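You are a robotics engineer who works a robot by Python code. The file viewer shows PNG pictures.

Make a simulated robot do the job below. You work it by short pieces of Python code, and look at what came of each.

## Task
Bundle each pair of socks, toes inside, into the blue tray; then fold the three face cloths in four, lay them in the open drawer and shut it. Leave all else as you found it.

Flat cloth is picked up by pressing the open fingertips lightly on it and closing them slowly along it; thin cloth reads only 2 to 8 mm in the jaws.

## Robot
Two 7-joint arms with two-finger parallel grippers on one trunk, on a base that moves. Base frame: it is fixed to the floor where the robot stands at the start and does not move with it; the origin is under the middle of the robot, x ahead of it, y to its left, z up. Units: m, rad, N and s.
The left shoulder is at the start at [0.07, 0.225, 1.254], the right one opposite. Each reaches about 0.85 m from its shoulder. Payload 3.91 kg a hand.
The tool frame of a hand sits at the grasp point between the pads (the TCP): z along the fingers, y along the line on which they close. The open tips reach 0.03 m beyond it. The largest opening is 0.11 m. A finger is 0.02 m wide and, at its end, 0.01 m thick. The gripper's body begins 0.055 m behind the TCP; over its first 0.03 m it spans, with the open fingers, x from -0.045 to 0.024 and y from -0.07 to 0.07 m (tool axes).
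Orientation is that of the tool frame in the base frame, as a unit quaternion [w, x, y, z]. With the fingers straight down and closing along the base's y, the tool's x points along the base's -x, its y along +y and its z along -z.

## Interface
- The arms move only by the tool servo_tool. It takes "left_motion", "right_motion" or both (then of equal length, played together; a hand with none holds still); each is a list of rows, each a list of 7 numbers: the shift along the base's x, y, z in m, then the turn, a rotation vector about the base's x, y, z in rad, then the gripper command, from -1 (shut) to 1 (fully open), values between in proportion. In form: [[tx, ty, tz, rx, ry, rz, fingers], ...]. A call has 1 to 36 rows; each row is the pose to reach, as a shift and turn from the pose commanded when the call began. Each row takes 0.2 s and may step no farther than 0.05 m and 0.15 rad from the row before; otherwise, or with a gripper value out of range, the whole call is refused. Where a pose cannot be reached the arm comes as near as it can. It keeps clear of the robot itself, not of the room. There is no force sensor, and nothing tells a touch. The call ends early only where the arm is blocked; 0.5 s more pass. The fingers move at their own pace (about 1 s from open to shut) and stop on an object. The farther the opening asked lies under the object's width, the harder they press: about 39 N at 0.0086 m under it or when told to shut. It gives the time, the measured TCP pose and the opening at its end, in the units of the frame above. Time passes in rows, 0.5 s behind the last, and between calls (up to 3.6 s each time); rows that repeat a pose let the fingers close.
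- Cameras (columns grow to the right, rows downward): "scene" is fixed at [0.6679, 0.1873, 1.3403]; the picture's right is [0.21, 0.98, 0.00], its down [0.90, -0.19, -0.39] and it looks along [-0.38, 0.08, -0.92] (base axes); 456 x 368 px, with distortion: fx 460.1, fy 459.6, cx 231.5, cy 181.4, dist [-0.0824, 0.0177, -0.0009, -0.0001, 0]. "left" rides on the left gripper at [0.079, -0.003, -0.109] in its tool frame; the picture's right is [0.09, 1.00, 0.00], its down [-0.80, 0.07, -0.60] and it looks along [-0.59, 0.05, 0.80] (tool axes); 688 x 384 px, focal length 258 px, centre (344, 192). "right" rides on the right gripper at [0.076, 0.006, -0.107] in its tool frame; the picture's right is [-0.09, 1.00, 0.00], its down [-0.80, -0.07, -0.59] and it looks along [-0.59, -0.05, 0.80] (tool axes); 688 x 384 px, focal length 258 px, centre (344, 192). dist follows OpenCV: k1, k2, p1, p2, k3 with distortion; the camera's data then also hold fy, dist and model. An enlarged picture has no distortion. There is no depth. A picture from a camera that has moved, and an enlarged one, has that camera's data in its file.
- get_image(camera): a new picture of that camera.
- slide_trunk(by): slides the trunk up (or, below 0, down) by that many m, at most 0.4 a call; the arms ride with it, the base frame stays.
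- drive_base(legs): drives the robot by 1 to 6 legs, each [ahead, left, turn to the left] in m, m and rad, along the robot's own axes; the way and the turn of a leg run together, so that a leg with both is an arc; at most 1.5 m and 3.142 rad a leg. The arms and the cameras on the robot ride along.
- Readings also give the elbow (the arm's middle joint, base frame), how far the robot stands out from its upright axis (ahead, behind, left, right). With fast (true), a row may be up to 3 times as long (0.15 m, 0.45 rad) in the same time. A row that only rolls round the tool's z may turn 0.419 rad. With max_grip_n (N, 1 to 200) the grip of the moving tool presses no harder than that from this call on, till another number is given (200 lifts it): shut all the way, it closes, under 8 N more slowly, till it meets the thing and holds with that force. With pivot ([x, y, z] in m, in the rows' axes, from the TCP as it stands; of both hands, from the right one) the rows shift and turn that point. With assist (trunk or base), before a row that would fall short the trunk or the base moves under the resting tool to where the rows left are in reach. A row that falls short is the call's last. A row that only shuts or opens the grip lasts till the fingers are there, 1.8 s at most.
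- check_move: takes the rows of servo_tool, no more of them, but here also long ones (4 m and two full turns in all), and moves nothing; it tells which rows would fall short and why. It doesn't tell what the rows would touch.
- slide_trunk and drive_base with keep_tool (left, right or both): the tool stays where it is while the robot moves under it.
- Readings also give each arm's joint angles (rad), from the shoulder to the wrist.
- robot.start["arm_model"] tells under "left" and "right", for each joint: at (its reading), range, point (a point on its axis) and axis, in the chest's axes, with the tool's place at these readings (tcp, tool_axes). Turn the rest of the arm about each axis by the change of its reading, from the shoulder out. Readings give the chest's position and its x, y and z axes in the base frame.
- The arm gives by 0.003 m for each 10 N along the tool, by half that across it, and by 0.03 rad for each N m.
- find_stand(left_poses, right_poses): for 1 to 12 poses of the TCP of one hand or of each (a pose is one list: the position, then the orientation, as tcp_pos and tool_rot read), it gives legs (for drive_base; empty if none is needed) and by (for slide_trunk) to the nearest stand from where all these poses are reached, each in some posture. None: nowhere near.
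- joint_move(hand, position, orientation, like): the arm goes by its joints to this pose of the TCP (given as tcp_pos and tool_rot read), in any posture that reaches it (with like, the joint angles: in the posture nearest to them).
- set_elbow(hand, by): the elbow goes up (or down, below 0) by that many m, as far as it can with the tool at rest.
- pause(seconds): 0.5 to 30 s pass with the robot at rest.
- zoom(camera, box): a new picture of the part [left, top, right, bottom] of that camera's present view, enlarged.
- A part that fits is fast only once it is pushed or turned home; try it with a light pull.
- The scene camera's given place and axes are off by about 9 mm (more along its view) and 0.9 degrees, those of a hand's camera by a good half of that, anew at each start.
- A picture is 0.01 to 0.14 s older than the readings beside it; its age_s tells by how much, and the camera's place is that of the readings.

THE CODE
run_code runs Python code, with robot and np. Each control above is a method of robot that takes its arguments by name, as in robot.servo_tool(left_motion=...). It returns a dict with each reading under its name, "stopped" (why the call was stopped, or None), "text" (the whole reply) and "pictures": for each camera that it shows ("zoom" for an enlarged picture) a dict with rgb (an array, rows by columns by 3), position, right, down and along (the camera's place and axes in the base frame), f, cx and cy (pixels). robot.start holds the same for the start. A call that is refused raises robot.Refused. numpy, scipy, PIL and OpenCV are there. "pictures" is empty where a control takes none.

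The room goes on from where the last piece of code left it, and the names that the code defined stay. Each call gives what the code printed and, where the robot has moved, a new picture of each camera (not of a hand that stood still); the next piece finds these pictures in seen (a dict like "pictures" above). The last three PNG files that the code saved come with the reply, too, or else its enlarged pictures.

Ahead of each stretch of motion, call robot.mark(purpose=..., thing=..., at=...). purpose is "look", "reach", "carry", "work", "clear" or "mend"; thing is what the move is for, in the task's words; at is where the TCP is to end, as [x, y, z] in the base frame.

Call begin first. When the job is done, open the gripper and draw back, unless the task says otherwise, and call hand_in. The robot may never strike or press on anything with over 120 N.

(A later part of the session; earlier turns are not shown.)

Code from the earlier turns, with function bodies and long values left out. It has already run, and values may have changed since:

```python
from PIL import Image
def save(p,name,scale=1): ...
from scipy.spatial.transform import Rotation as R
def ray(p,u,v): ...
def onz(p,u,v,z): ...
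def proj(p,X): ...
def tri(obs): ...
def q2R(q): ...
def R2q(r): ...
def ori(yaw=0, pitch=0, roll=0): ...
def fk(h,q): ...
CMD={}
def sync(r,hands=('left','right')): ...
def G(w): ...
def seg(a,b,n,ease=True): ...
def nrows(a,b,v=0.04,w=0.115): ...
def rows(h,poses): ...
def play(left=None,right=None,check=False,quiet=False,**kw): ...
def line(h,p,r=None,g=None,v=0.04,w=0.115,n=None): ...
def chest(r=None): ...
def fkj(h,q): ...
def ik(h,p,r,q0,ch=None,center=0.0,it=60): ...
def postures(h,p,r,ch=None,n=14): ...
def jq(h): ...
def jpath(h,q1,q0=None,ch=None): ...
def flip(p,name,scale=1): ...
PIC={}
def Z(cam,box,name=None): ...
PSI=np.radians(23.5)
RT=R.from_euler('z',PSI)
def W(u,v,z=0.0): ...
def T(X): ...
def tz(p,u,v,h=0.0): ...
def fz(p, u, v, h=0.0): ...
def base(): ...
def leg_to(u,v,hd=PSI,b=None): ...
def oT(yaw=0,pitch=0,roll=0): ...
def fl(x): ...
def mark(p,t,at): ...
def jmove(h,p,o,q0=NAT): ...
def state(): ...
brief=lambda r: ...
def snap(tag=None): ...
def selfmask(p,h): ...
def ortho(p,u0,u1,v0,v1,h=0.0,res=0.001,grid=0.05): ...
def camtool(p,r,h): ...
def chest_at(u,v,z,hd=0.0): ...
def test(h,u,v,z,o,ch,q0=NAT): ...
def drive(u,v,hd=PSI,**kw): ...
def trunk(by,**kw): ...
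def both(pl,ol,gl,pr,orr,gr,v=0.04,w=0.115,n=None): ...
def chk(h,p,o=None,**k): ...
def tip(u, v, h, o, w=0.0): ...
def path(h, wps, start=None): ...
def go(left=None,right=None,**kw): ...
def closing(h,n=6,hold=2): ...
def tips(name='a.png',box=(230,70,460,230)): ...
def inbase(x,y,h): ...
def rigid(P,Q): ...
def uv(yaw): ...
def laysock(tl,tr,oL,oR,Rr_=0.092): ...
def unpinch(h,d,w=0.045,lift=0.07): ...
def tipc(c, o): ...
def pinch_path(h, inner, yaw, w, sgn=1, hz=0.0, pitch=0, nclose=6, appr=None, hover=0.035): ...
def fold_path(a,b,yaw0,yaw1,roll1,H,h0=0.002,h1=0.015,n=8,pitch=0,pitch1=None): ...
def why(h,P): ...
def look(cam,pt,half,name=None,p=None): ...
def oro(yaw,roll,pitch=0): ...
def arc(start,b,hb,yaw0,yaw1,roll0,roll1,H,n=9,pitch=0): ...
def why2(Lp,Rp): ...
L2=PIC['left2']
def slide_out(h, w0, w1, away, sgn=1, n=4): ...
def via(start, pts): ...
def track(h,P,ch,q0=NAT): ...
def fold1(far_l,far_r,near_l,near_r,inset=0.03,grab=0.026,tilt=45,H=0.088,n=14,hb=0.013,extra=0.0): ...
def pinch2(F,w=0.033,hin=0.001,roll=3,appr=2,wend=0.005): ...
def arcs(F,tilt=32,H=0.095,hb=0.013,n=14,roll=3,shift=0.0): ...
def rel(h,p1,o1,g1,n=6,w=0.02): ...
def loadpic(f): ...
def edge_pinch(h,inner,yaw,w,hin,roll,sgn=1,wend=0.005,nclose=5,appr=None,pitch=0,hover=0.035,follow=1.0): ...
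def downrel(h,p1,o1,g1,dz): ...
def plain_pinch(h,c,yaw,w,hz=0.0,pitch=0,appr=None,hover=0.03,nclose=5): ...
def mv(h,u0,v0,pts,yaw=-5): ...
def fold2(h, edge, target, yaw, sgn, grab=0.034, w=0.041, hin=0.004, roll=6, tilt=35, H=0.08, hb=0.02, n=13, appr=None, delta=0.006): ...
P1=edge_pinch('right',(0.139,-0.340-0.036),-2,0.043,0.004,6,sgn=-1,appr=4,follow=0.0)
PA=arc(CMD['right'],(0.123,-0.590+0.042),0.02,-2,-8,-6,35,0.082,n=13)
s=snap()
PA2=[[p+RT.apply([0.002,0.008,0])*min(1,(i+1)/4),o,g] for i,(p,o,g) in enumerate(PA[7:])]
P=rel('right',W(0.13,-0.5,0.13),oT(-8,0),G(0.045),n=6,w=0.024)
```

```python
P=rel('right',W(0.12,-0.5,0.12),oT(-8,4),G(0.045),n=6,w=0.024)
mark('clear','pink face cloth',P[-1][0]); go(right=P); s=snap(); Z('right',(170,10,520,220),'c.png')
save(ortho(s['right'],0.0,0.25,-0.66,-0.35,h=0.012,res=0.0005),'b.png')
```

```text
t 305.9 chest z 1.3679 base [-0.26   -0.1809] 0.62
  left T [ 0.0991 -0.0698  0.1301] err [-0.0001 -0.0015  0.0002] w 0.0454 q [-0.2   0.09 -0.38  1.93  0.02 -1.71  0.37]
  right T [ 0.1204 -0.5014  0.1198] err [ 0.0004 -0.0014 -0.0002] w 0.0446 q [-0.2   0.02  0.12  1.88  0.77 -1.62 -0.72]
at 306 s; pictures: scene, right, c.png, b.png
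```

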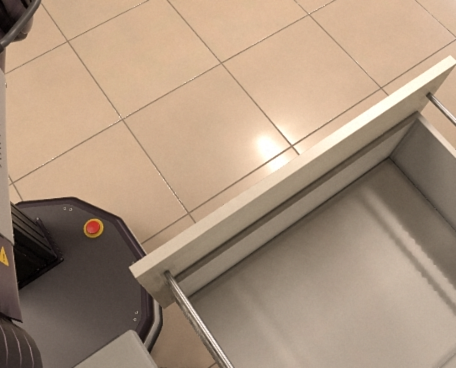

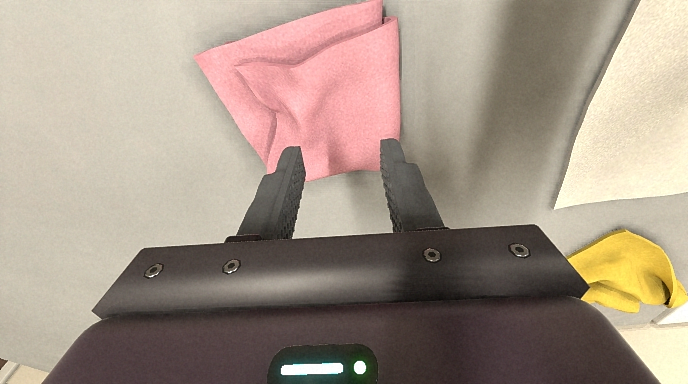

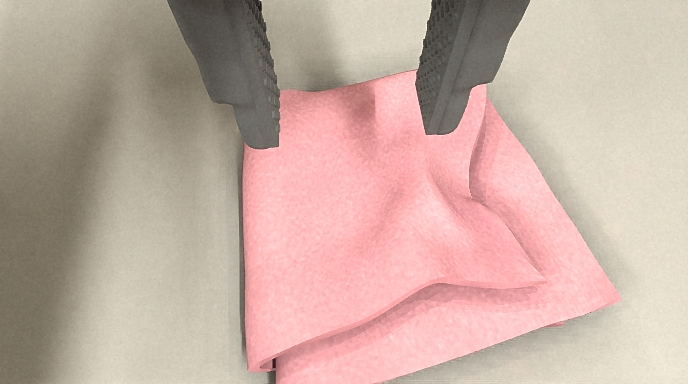

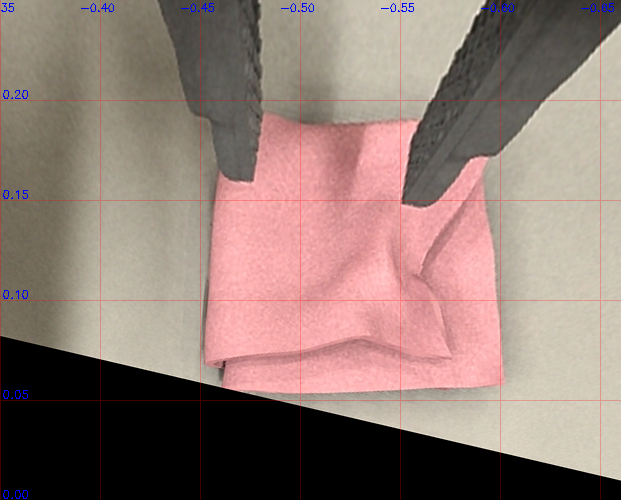

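```python
F=fold1((0.302,-0.028),(0.303,-0.293),(0.039,-0.030),(0.041,-0.293),grab=0.034)
def hoverpose(F,h,w=0.04,hh=0.10):
    f=F[h]; return W(*(f['a']+f['ax']*w/2),hh),oro(f['yaw'],0)
pl,ol=hoverpose(F,'left');pr,orr=hoverpose(F,'right')
PL=path('left',[(pl,ol,G(0.04),16)]);PR=path('right',[(pr,orr,G(0.04),16)])
why2(PL,PR)
```

```text
16 left hand would fall short: row 5, 6, 7, 8, 9, 10, 11, 12, 13, 14, 15, 16 (row 5: the arm would meet the robot's body; short by 0.012 m and 0.105 rad; another posture of the arm reaches the last pose; with assist the robot looks for a place from which the rows are in reach)
at 306 s; pictures: scene
```

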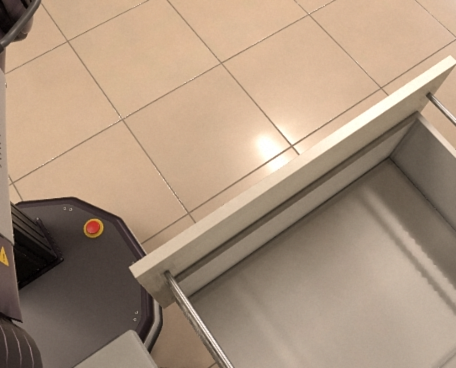

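```python
PL=path('left',[(W(0.15,-0.065,0.095),R.from_rotvec(RT.apply([0,-1,0])*np.radians(5))*oT(-30,0),None,5),(pl,ol,G(0.04),11)])
mark('reach','white face cloth',pl); go(PL,PR); s=snap('22')
save(np.hstack([ortho(s['left'],-0.02,0.35,-0.25,0.02,h=0.004),ortho(s['right'],-0.02,0.35,-0.34,-0.07,h=0.004)]),'b.png',2)
```

```text
t 309.8 chest z 1.3679 base [-0.26   -0.1809] 0.62
  left T [ 0.2883 -0.0587  0.0997] err [ 0.0002 -0.0007 -0.0003] w 0.0441 q [ 0.44 -0.04 -0.14  1.09 -0.68 -1.52 -0.76]
  right T [ 0.2896 -0.263   0.1   ] err [0.0007 0.0001 0.    ] w 0.0409 q [ 0.39 -0.11 -0.26  1.14  0.03 -1.55 -1.32]
at 310 s; pictures: scene, right, left, b.png
```

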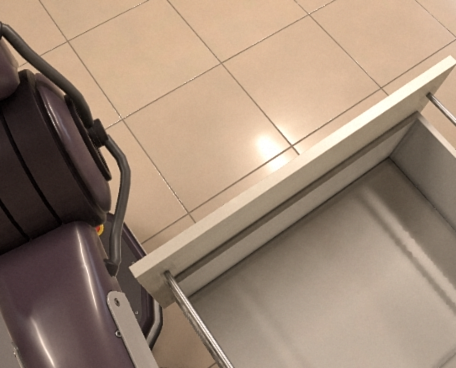

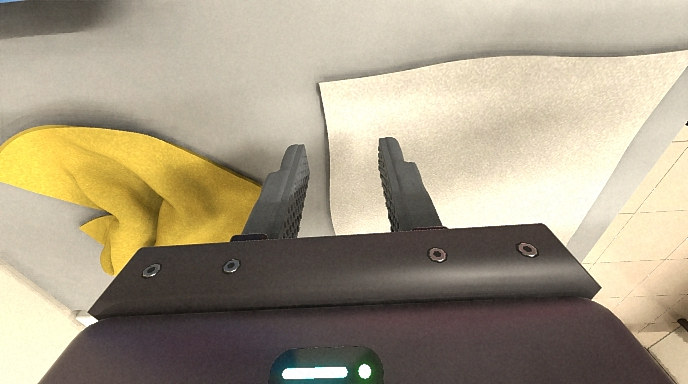

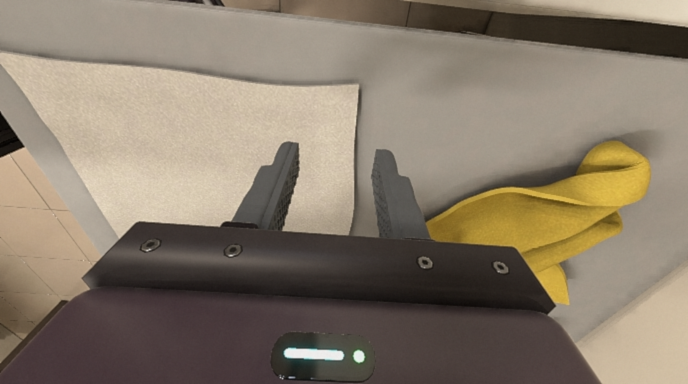

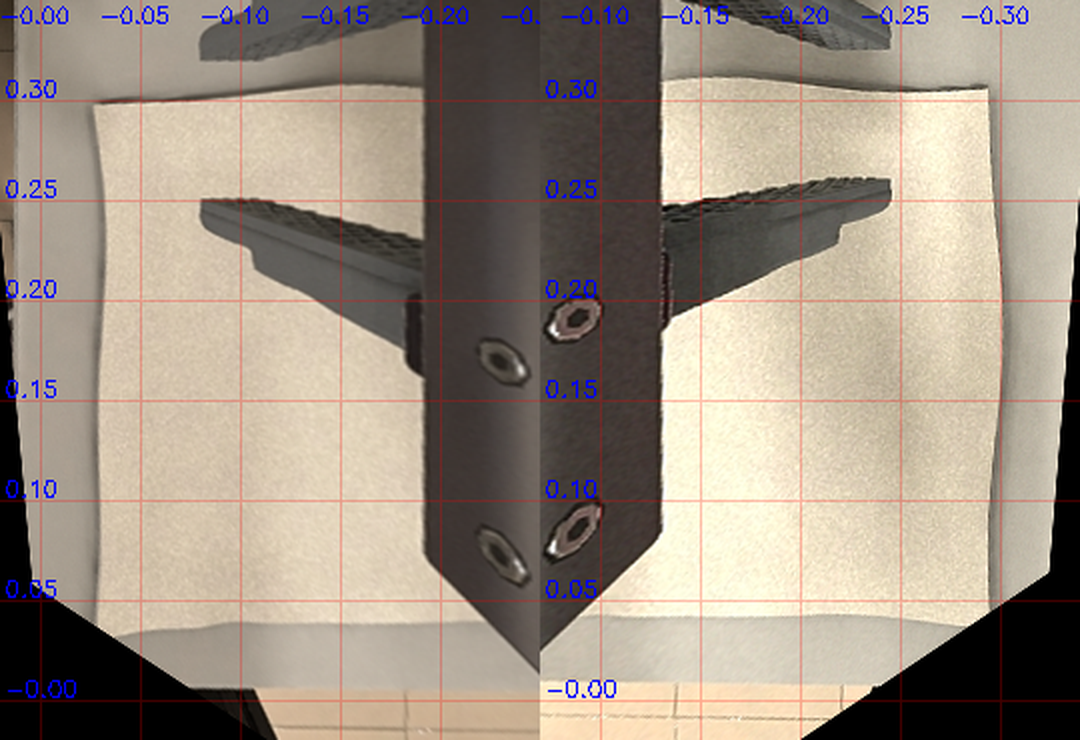

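```python
F=fold1((0.3025,-0.028),(0.3035,-0.293),(0.039,-0.030),(0.041,-0.293),grab=0.034)
PL,PR=[edge_pinch(h,F[h]['a'],F[h]['yaw'],0.041,0.0018,3,sgn=F[h]['sg'],appr=1,follow=0.0) for h in ('left','right')]
mark('reach','white face cloth',PL[-1][0]); go(PL,PR); tips('a.png',(230,70,460,230)); s=snap('23')
save(np.hstack([ortho(s['left'],-0.02,0.35,-0.25,0.02,h=0.004),ortho(s['right'],-0.02,0.35,-0.34,-0.07,h=0.004)]),'b.png',2)
```

```text
t 314.4 chest z 1.3679 base [-0.26   -0.1809] 0.62
  left T [ 0.2919 -0.0587  0.0332] err [ 0.0013 -0.0006  0.0025] w 0.0042 q [ 0.57 -0.01 -0.27  0.72 -0.56 -1.3  -0.82]
  right T [ 0.2924 -0.2625  0.0335] err [0.001  0.0006 0.0028] w 0.0042 q [ 0.51 -0.14 -0.22  0.78  0.01 -1.35 -1.31]
at 314 s; pictures: scene, right, left, a.png, b.png
```

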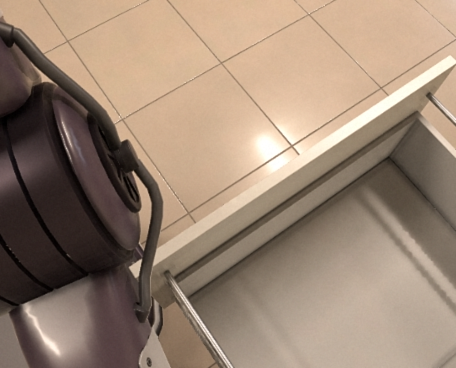

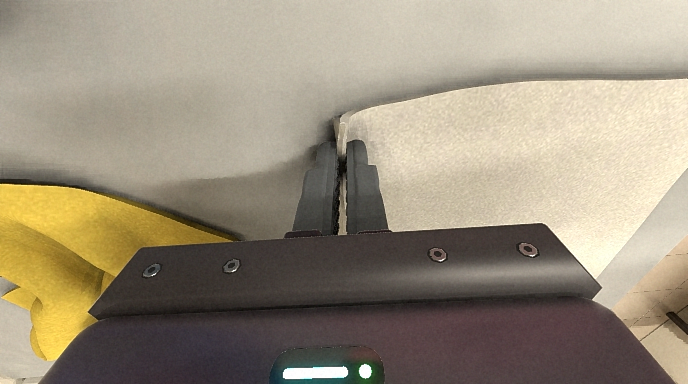

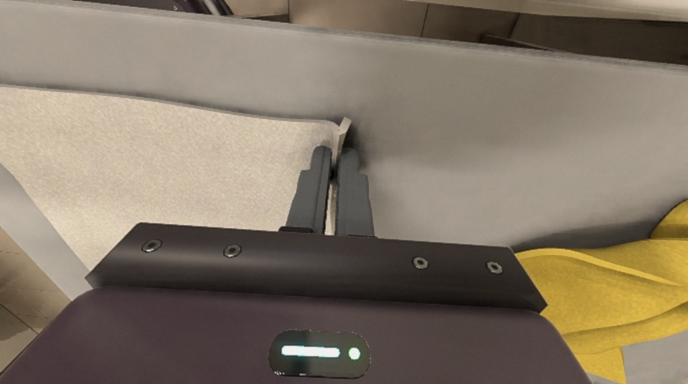

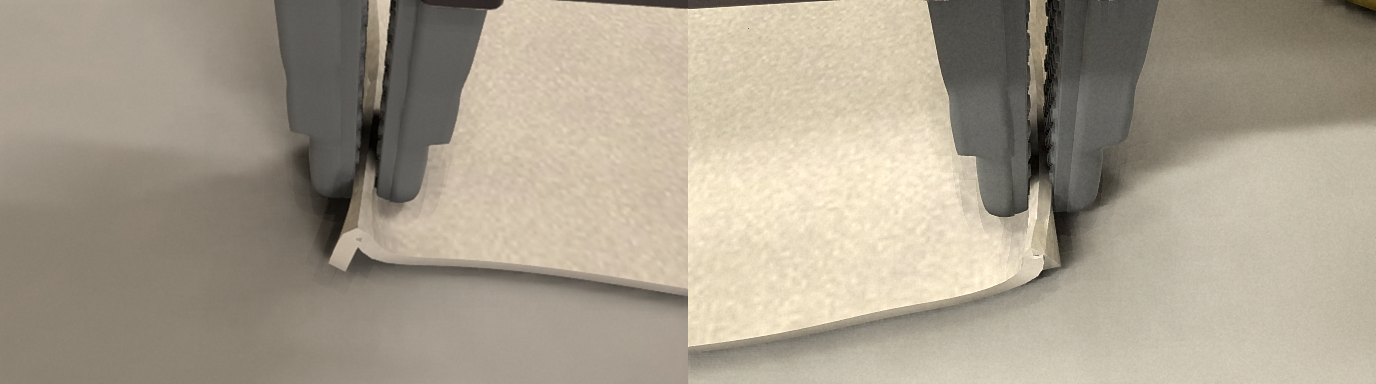

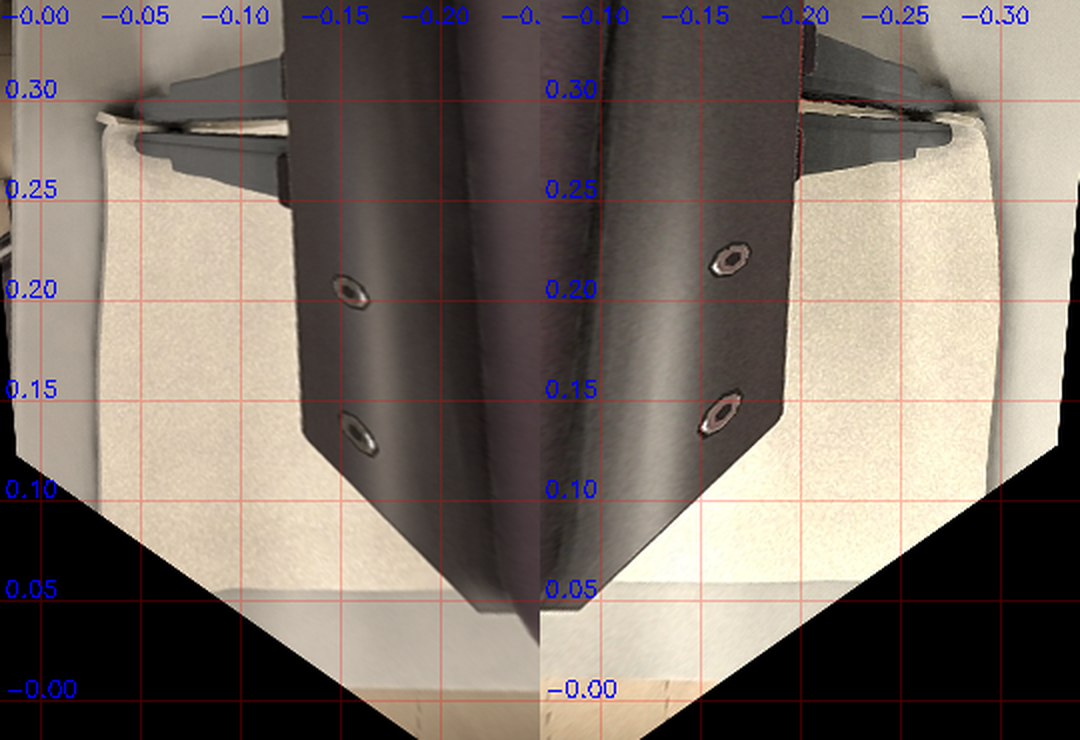

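```python
F['left']['b']=np.array([0.094,-0.059]);F['right']['b']=np.array([0.096,-0.263])
AL,AR=arcs(F,H=0.09,hb=0.014)
mark('work','white face cloth',AL[-1][0]); go(AL,AR); tips('a.png',(170,10,520,230))
PL=rel('left',W(0.11,-0.06,0.11),oro(-90,0),G(0.04),n=5); PR=rel('right',W(0.11,-0.265,0.11),oro(90,0),G(0.04),n=5)
mark('clear','white face cloth',PL[-1][0]); go(PL,PR); tips('c.png',(170,10,520,230)); s=snap('24')
save(np.hstack([ortho(s['left'],-0.02,0.25,-0.25,0.02,h=0.008,res=0.0005),ortho(s['right'],-0.02,0.25,-0.34,-0.07,h=0.008,res=0.0005)]),'b.png')
```

```text
t 317.8 chest z 1.3672 base [-0.26   -0.1809] 0.74
  left T [ 0.0778 -0.0592  0.0397] err [-0.0003 -0.0002  0.0003] w 0.004 q [ 0.23  0.75 -1.45  1.82  0.46 -1.   -0.49]
  right T [ 0.0803 -0.2632  0.0397] err [ 0.0002 -0.0001  0.0003] w 0.0042 q [-0.1   0.5  -1.09  1.76  0.65 -0.92 -1.  ]
t 321.1 chest z 1.367 base [-0.26   -0.1809] 0.74
  left T [ 0.1101 -0.0606  0.1102] err [ 0.0001 -0.0006  0.0002] w 0.0401 q [-0.15 -0.11 -0.04  1.79 -1.   -1.7  -0.56]
  right T [ 0.1102 -0.2656  0.11  ] err [ 0.0002 -0.0006  0.    ] w 0.0397 q [-0.15  0.08 -0.46  1.83  0.13 -1.66 -1.22]
at 321 s; pictures: scene, right, left, a.png, c.png, b.png
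```

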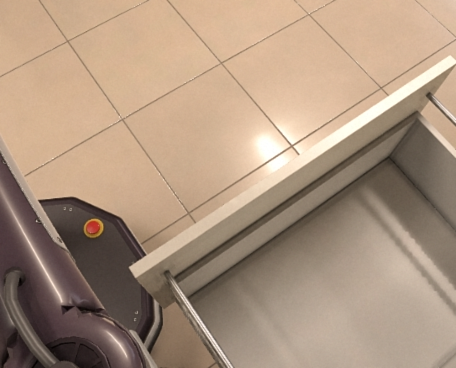

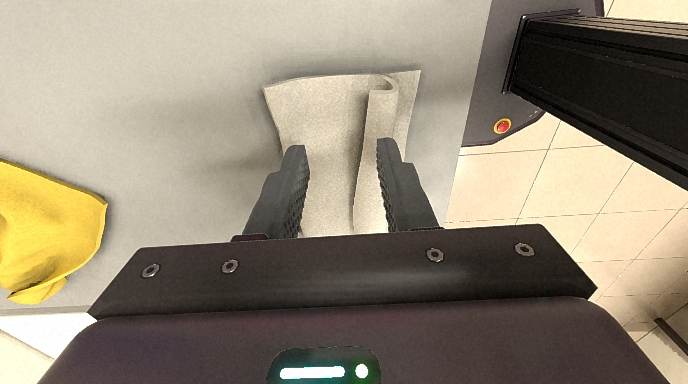

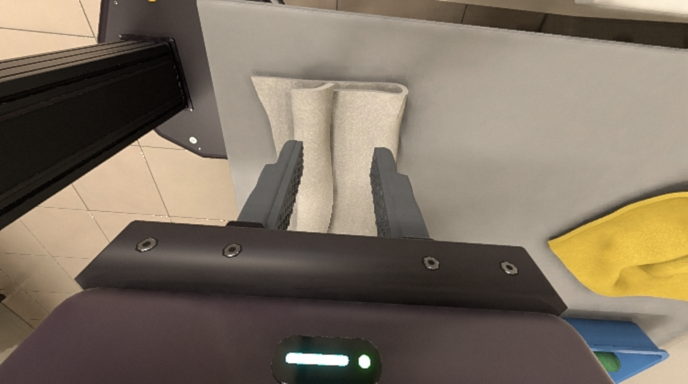

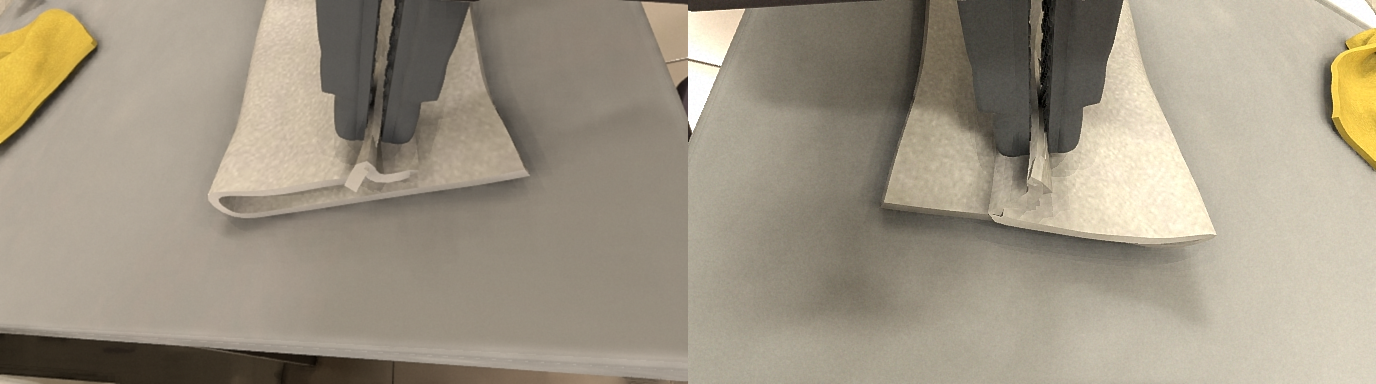

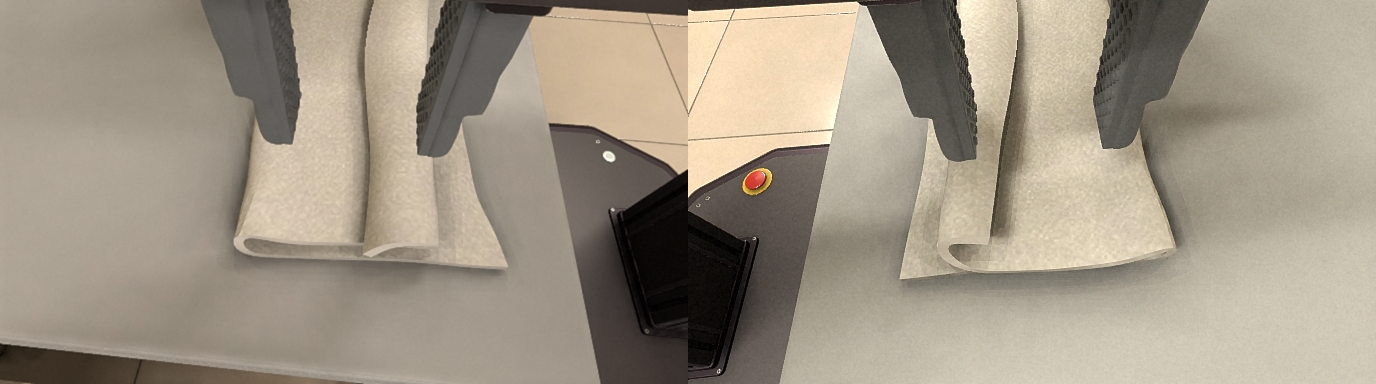

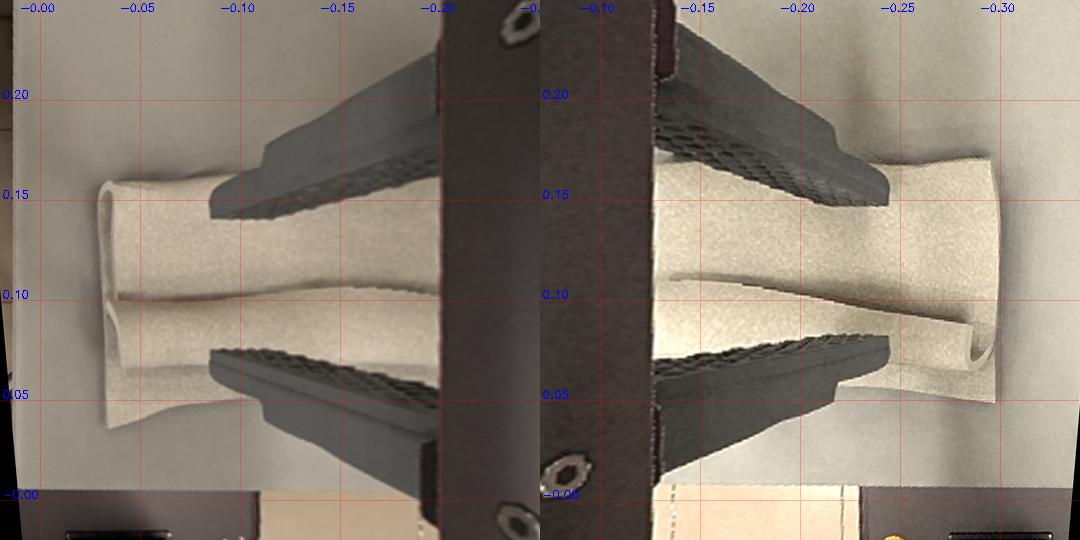

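```python
def brush(h,v,yaw,u0):
    o=oro(yaw,0)
    P=path(h,[(tip(u0,v,0.035,o),o,G(0.003),3),(tip(u0,v,0.0105,o),o,None,2)])
    return P+via(P[-1],[(u0-0.03,v,0.012,yaw,0,0,2),(u0-0.075,v,0.018,yaw,0,0,3),(u0-0.10,v,0.035,yaw,0,0,2)])+path(h,[(W(0.08,v,0.11),o,G(0.04),3)],start=[tip(u0-0.1,v,0.035,o),o,G(0.003)])
PL=brush('left',-0.075,-90,0.126);PR=brush('right',-0.245,90,0.122)
mark('mend','white face cloth',PL[-4][0]); go(PL,PR); tips('c.png',(170,10,520,230)); s=snap('24')
save(np.hstack([ortho(s['left'],-0.02,0.25,-0.25,0.02,h=0.008,res=0.0005),ortho(s['right'],-0.02,0.25,-0.34,-0.07,h=0.008,res=0.0005)]),'b.png')
```

```text
t 325.3 chest z 1.367 base [-0.26   -0.1809] 0.62
  left T [ 0.081  -0.0755  0.1102] err [ 0.001  -0.0005  0.0002] w 0.0403 q [-0.23 -0.07 -0.13  1.86 -0.95 -1.69 -0.52]
  right T [ 0.08   -0.2454  0.11  ] err [ 0.     -0.0004  0.    ] w 0.0405 q [-0.19  0.13 -0.56  1.88  0.13 -1.66 -1.13]
at 325 s; pictures: scene, right, left, c.png, b.png
```

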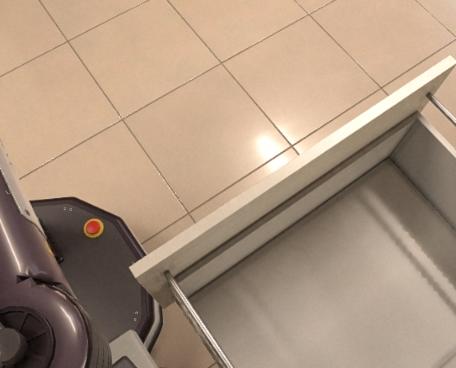

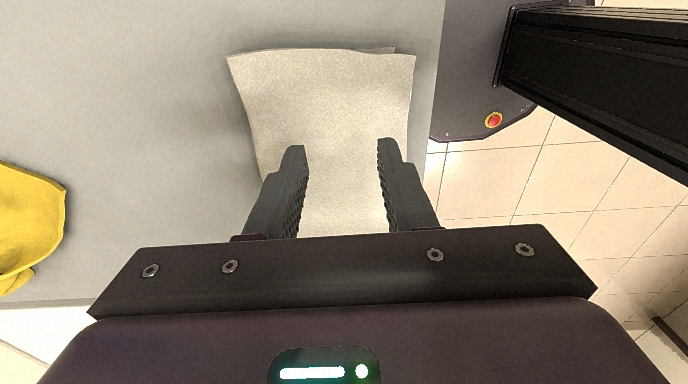

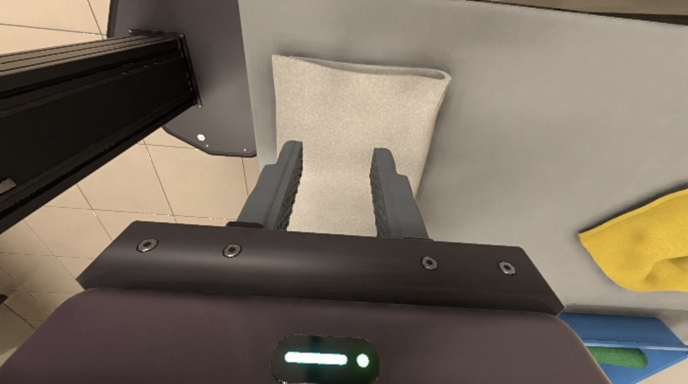

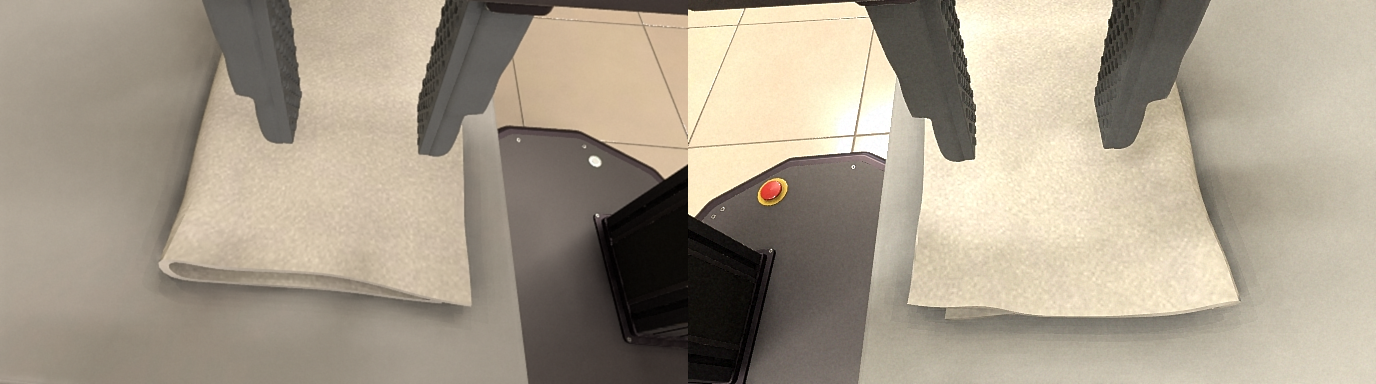

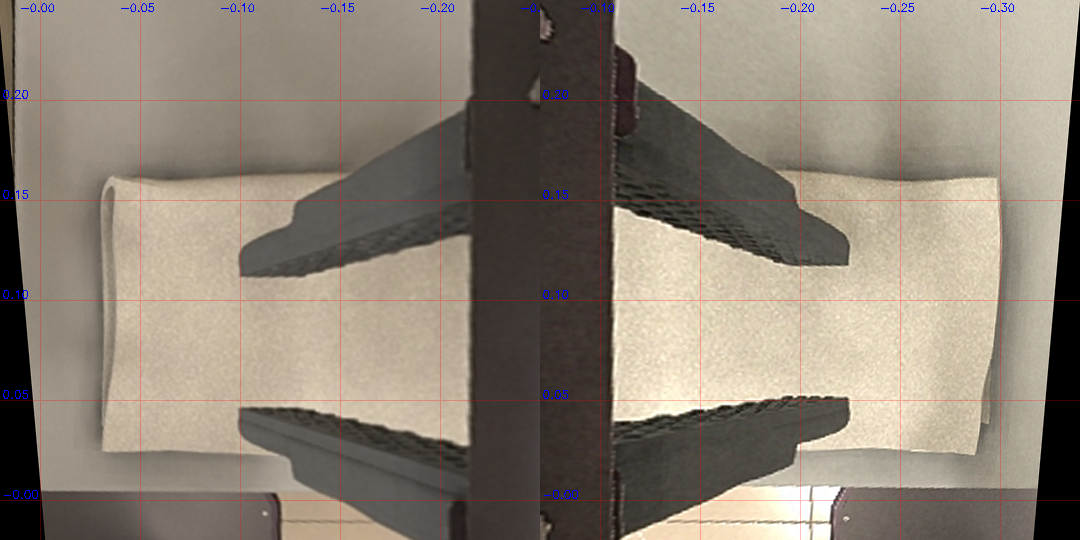

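```python
def arc2(start,b,hb,yaw0,yaw1,roll0,roll1,H,n=13,pitch=0):
    # lean comes early and the end comes in on a slope, so the flap is drawn straight
    a=T(start[0]+start[1].apply([0,0,0.03]));P=[];b=np.array(b)
    for i in range(1,n+1):
        s=i/n;th=np.pi*s;x=0.75*(1-np.cos(th))/2+0.25*s;c=a[:2]+(b-a[:2])*x
        o=oro(yaw0+(yaw1-yaw0)*s,roll0+(roll1-roll0)*min(1,s/0.65),pitch)
        P.append([tipc((*c,a[2]+(hb-a[2])*s+H*np.sin(th)),o),o,-1.0])
    return P
mark('reach','white face cloth',W(0.097,-0.28,0.11))
drive(-0.25,-0.31,PSI); state()
P1=edge_pinch('left',(0.097,-0.296+0.036),-3,0.043,0.0045,6,sgn=1,appr=14,follow=0.0)
PR=path('right',[(W(0.14,-0.52,0.13),oro(20,8,6),G(0.04),12)])
PA=arc2(P1[-1],(0.095,-0.034-0.02-0.041),0.02,-3,1,6,-35,0.082)
why2(P1,PR); why2(P1[:14]+PA,PR)
```

```text
t 327.1 chest z 1.367 base [-0.2512 -0.3134] 0.16
  left T [ 0.0919 -0.2095  0.1101] err [0. 0. 0.] w 0.0403 q [-0.23 -0.07 -0.14  1.86 -0.95 -1.69 -0.52]
  right T [ 0.0894 -0.3795  0.1099] err [0. 0. 0.] w 0.0405 q [-0.19  0.13 -0.55  1.88  0.13 -1.66 -1.13]
25 every row is in reach
27 left hand would fall short: row 18, 23, 24, 25, 27 (row 18: the arm would meet the robot's body; short by 0.01 m and 0.035 rad; another posture of the arm reaches the last pose; with assist the robot looks for a place from which the rows are in reach)
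at 327 s; pictures: scene, right, left
```

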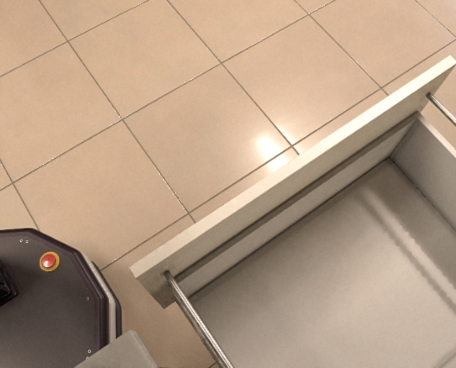

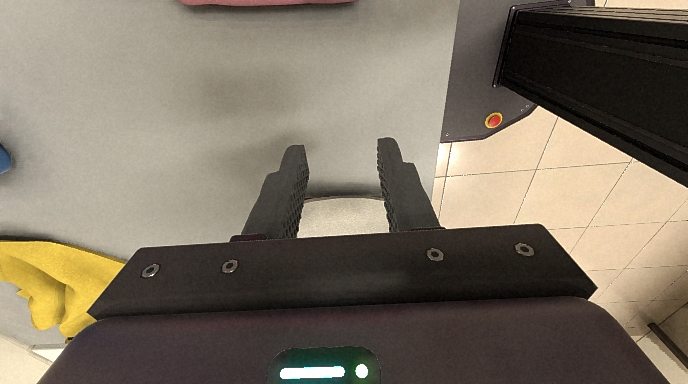

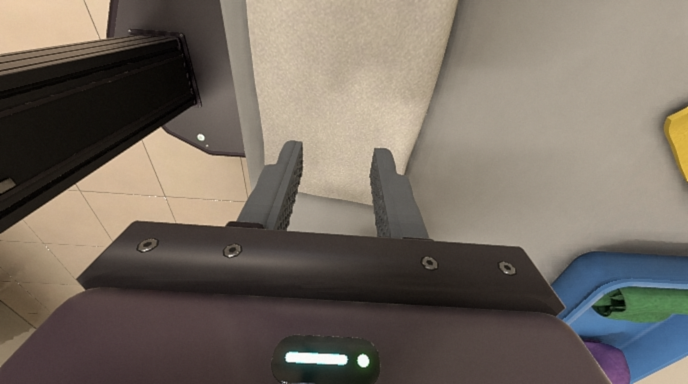

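```python
mark('reach','white face cloth',P1[-1][0]); trunk(0.06)
P1=edge_pinch('left',(0.097,-0.296+0.036),-3,0.043,0.0045,6,sgn=1,appr=14,follow=0.0)
PR=path('right',[(W(0.14,-0.52,0.15),oro(20,8,6),G(0.04),12)])
go(P1,PR); Z('left',(200,40,490,220),'a.png'); s=snap('25')
save(ortho(s['left'],0.0,0.25,-0.35,0.02,h=0.008,res=0.0005),'b.png')
PA=arc2(CMD['left'],(0.095,-0.034-0.02-0.041),0.02,-3,1,6,-35,0.082); why('left',PA)
```

```text
t 336.0 chest z 1.4272 base [-0.2513 -0.3134] 0.16
  left T [ 0.0969 -0.2855  0.0358] err [ 0.0012 -0.001   0.0037] w 0.0047 q [ 0.04  0.08 -0.78  1.3   0.   -1.35  0.72]
  right T [ 0.14   -0.5201  0.151 ] err [ 0.     -0.0001  0.001 ] w 0.0405 q [-0.14 -0.16 -0.    1.76  0.87 -1.58 -1.24]
left 13 every row is in reach
at 336 s; pictures: scene, right, left, a.png, b.png
```

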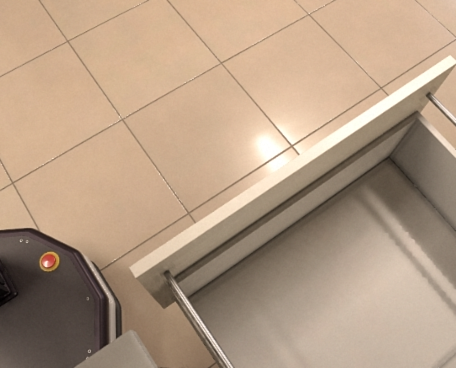

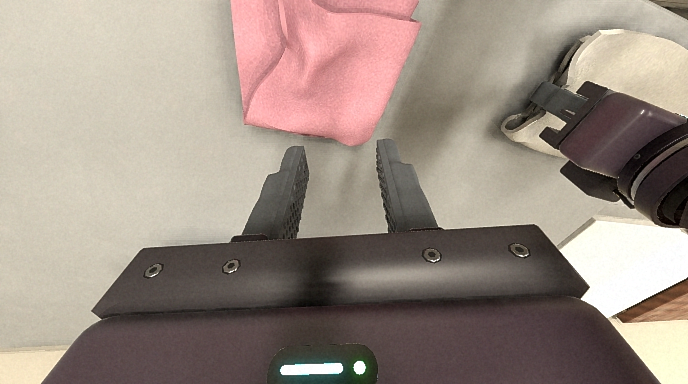

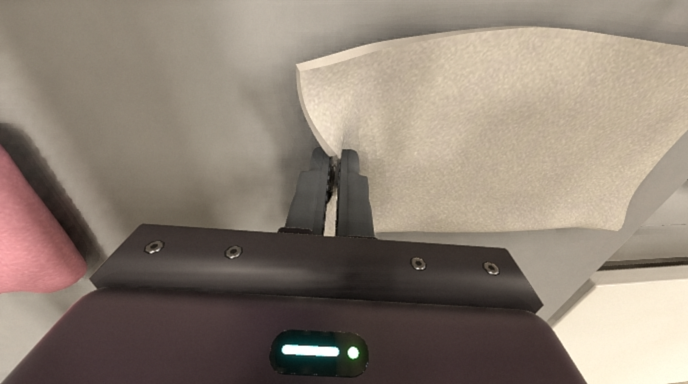

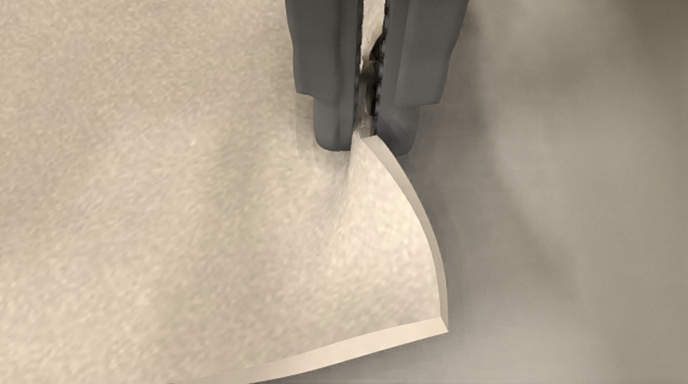

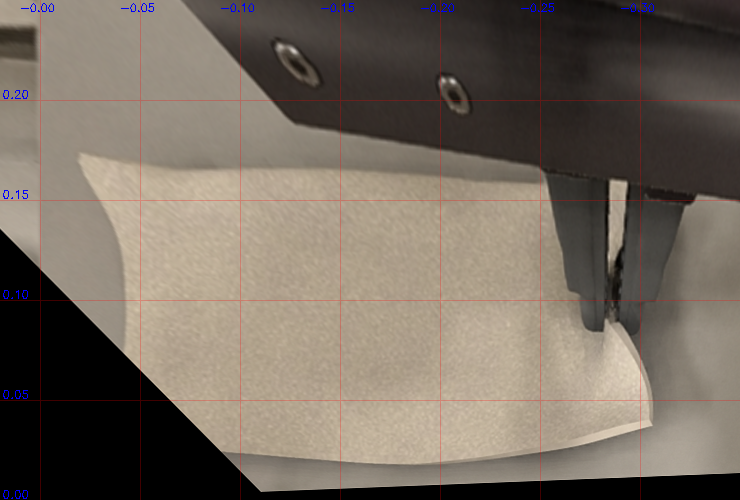

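```python
Z('right',(480,25,620,165),'a.png'); Z('right',(500,60,615,125),'b.png');
```

```text
at 336 s; pictures: a.png, b.png
```

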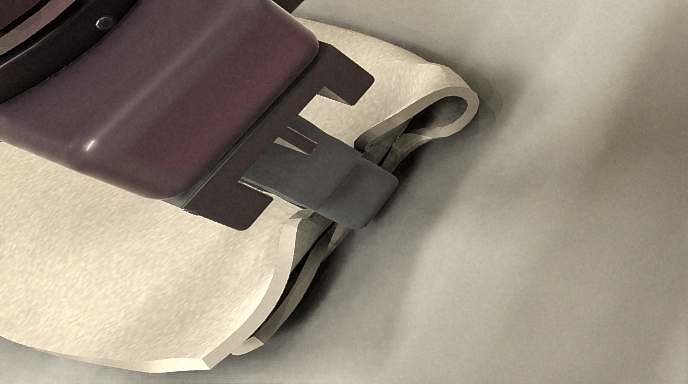

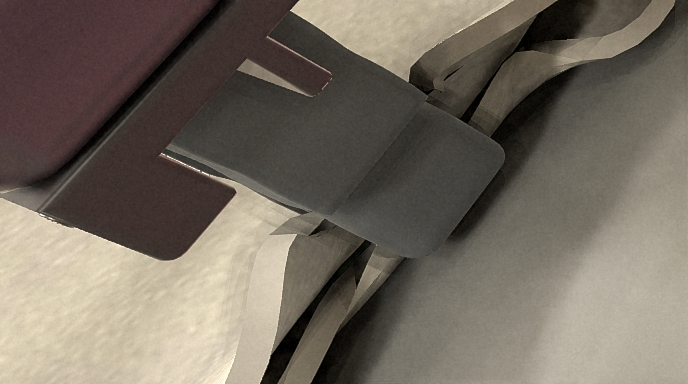

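```python
PA=arc2(CMD['left'],(0.095,-0.048-0.039),0.02,-3,1,6,-35,0.086)
mark('work','white face cloth',PA[-1][0]); go(left=PA[:7]); Z('left',(190,10,540,220),'a.png'); s=snap(); Z('right',(480,15,688,165),'c.png')
save(ortho(s['left'],0.0,0.25,-0.35,0.02,h=0.008,res=0.0005),'b.png')
```

```text
t 339.5 chest z 1.427 base [-0.2512 -0.3134] 0.16
  left T [ 0.0949 -0.1587  0.1247] err [-0.0007  0.0008  0.001 ] w 0.0046 q [ 0.04  0.69 -0.5   1.66 -1.16 -0.43  1.69]
  right T [ 0.1401 -0.5191  0.1507] err [0.0001 0.0009 0.0007] w 0.0405 q [-0.14 -0.16 -0.    1.76  0.87 -1.58 -1.24]
at 339 s; pictures: scene, left, a.png, c.png, b.png
```

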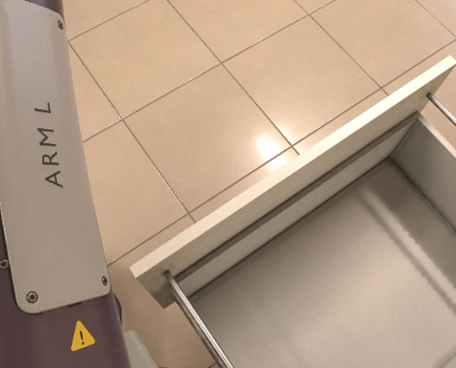

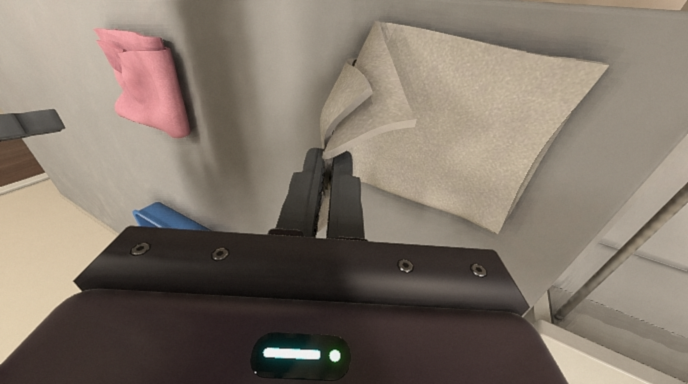

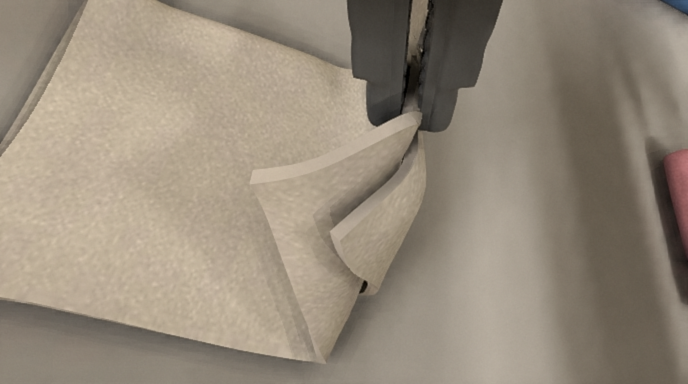

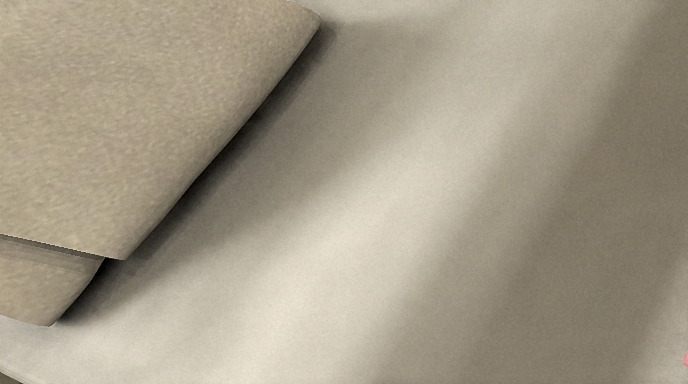

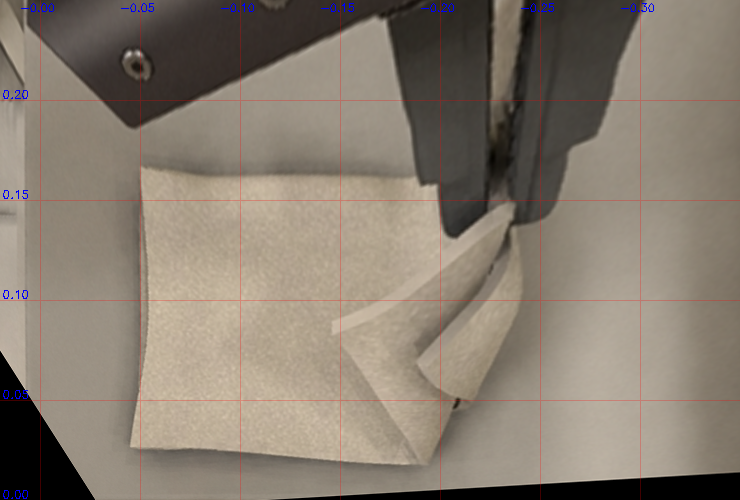

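```python
PA=via(CMD['left'],[(0.095,-0.142,0.092,-1,-35,0,1),(0.095,-0.112,0.076,0,-38,0,1),(0.095,-0.093,0.056,0,-40,0,1),(0.095,-0.086,0.037,1,-40,0,1),(0.095,-0.088,0.021,1,-40,0,2)])
go(left=PA); Z('left',(150,10,500,220),'a.png')
P=rel('left',W(0.1,-0.12,0.13),oT(0,3),G(0.045),n=7,w=0.022)
mark('clear','white face cloth',P[-1][0]); go(left=P); s=snap('26'); Z('left',(170,10,520,220),'c.png')
save(ortho(s['left'],0.0,0.25,-0.28,0.02,h=0.012,res=0.0005),'b.png')
```

```text
t 341.0 chest z 1.427 base [-0.2512 -0.3134] 0.16
  left T [ 0.0938 -0.0684  0.0451] err [-0.0008  0.0003  0.0011] w 0.0044 q [ 0.08  0.7  -0.48  1.13 -1.11  0.02  1.25]
  right T [ 0.1403 -0.5191  0.1506] err [0.0003 0.0009 0.0006] w 0.0405 q [-0.14 -0.16 -0.    1.76  0.87 -1.58 -1.24]
t 344.0 chest z 1.427 base [-0.2512 -0.3134] 0.16
  left T [ 0.099  -0.1205  0.1309] err [-0.001  -0.0005  0.0009] w 0.0452 q [ 0.14  0.65 -0.62  1.75 -1.33 -0.98  1.97]
  right T [ 0.1405 -0.5198  0.1503] err [0.0005 0.0002 0.0003] w 0.0405 q [-0.14 -0.16 -0.    1.76  0.87 -1.58 -1.24]
at 344 s; pictures: scene, left, a.png, c.png, b.png
```

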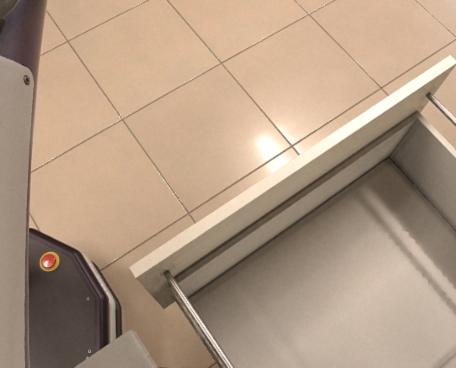

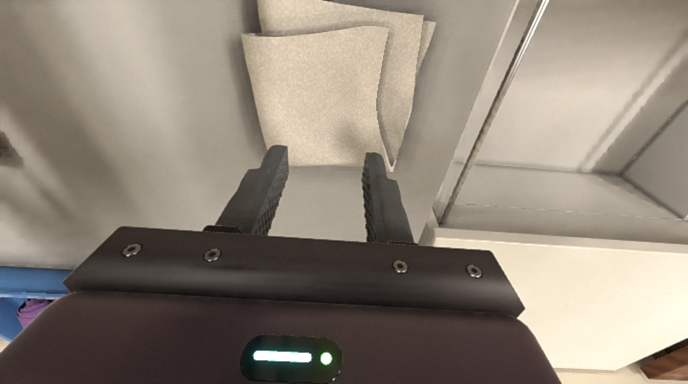

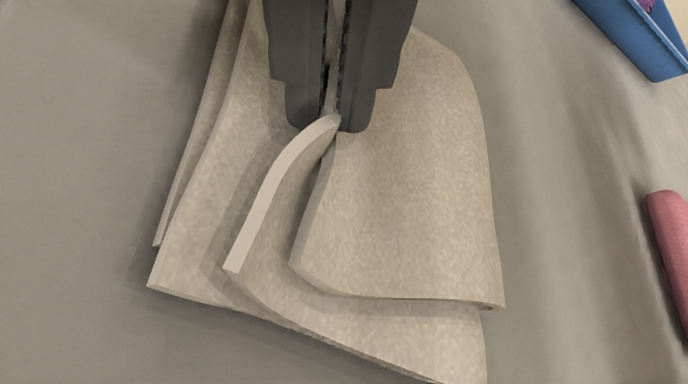

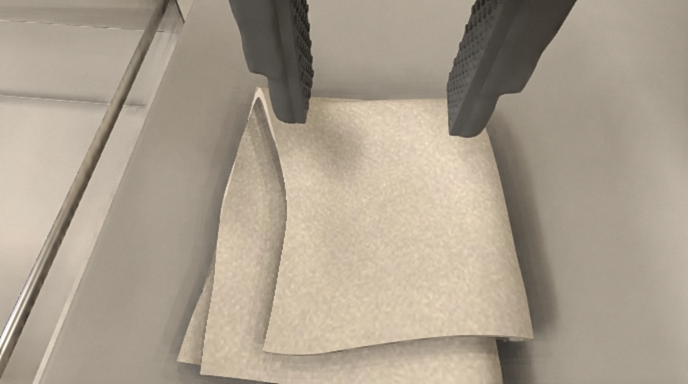

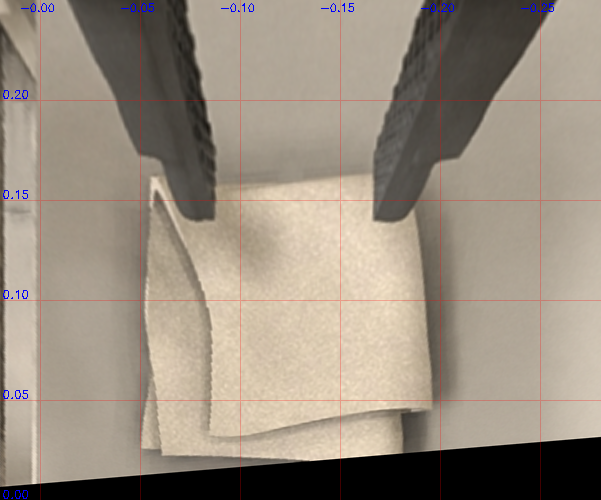

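```python
def crop(p,box,sc=3):
    x0,y0,x1,y1=box; im=Image.fromarray(p['rgb'][y0:y1,x0:x1][::-1,::-1]); return np.array(im.resize((im.width*sc,im.height*sc),Image.LANCZOS))
a=crop(PIC['left22'],(420,120,688,320),2); b=crop(PIC['right22'],(0,100,268,300),2); save(np.hstack([a,b]),'a.png')
save(np.hstack([crop(L2,(350,45,480,145),5),crop(PIC['left14'],(500,0,688,200),5)[::2,::2][:500]]),'b.png')
save(np.hstack([ortho(PIC[k],0.32,0.68,-0.34,0.0,h=0.005) for k in ('left2','left22','right22','left14')]),'c.png')
```

```text
at 344 s; pictures: a.png, b.png, c.png
```

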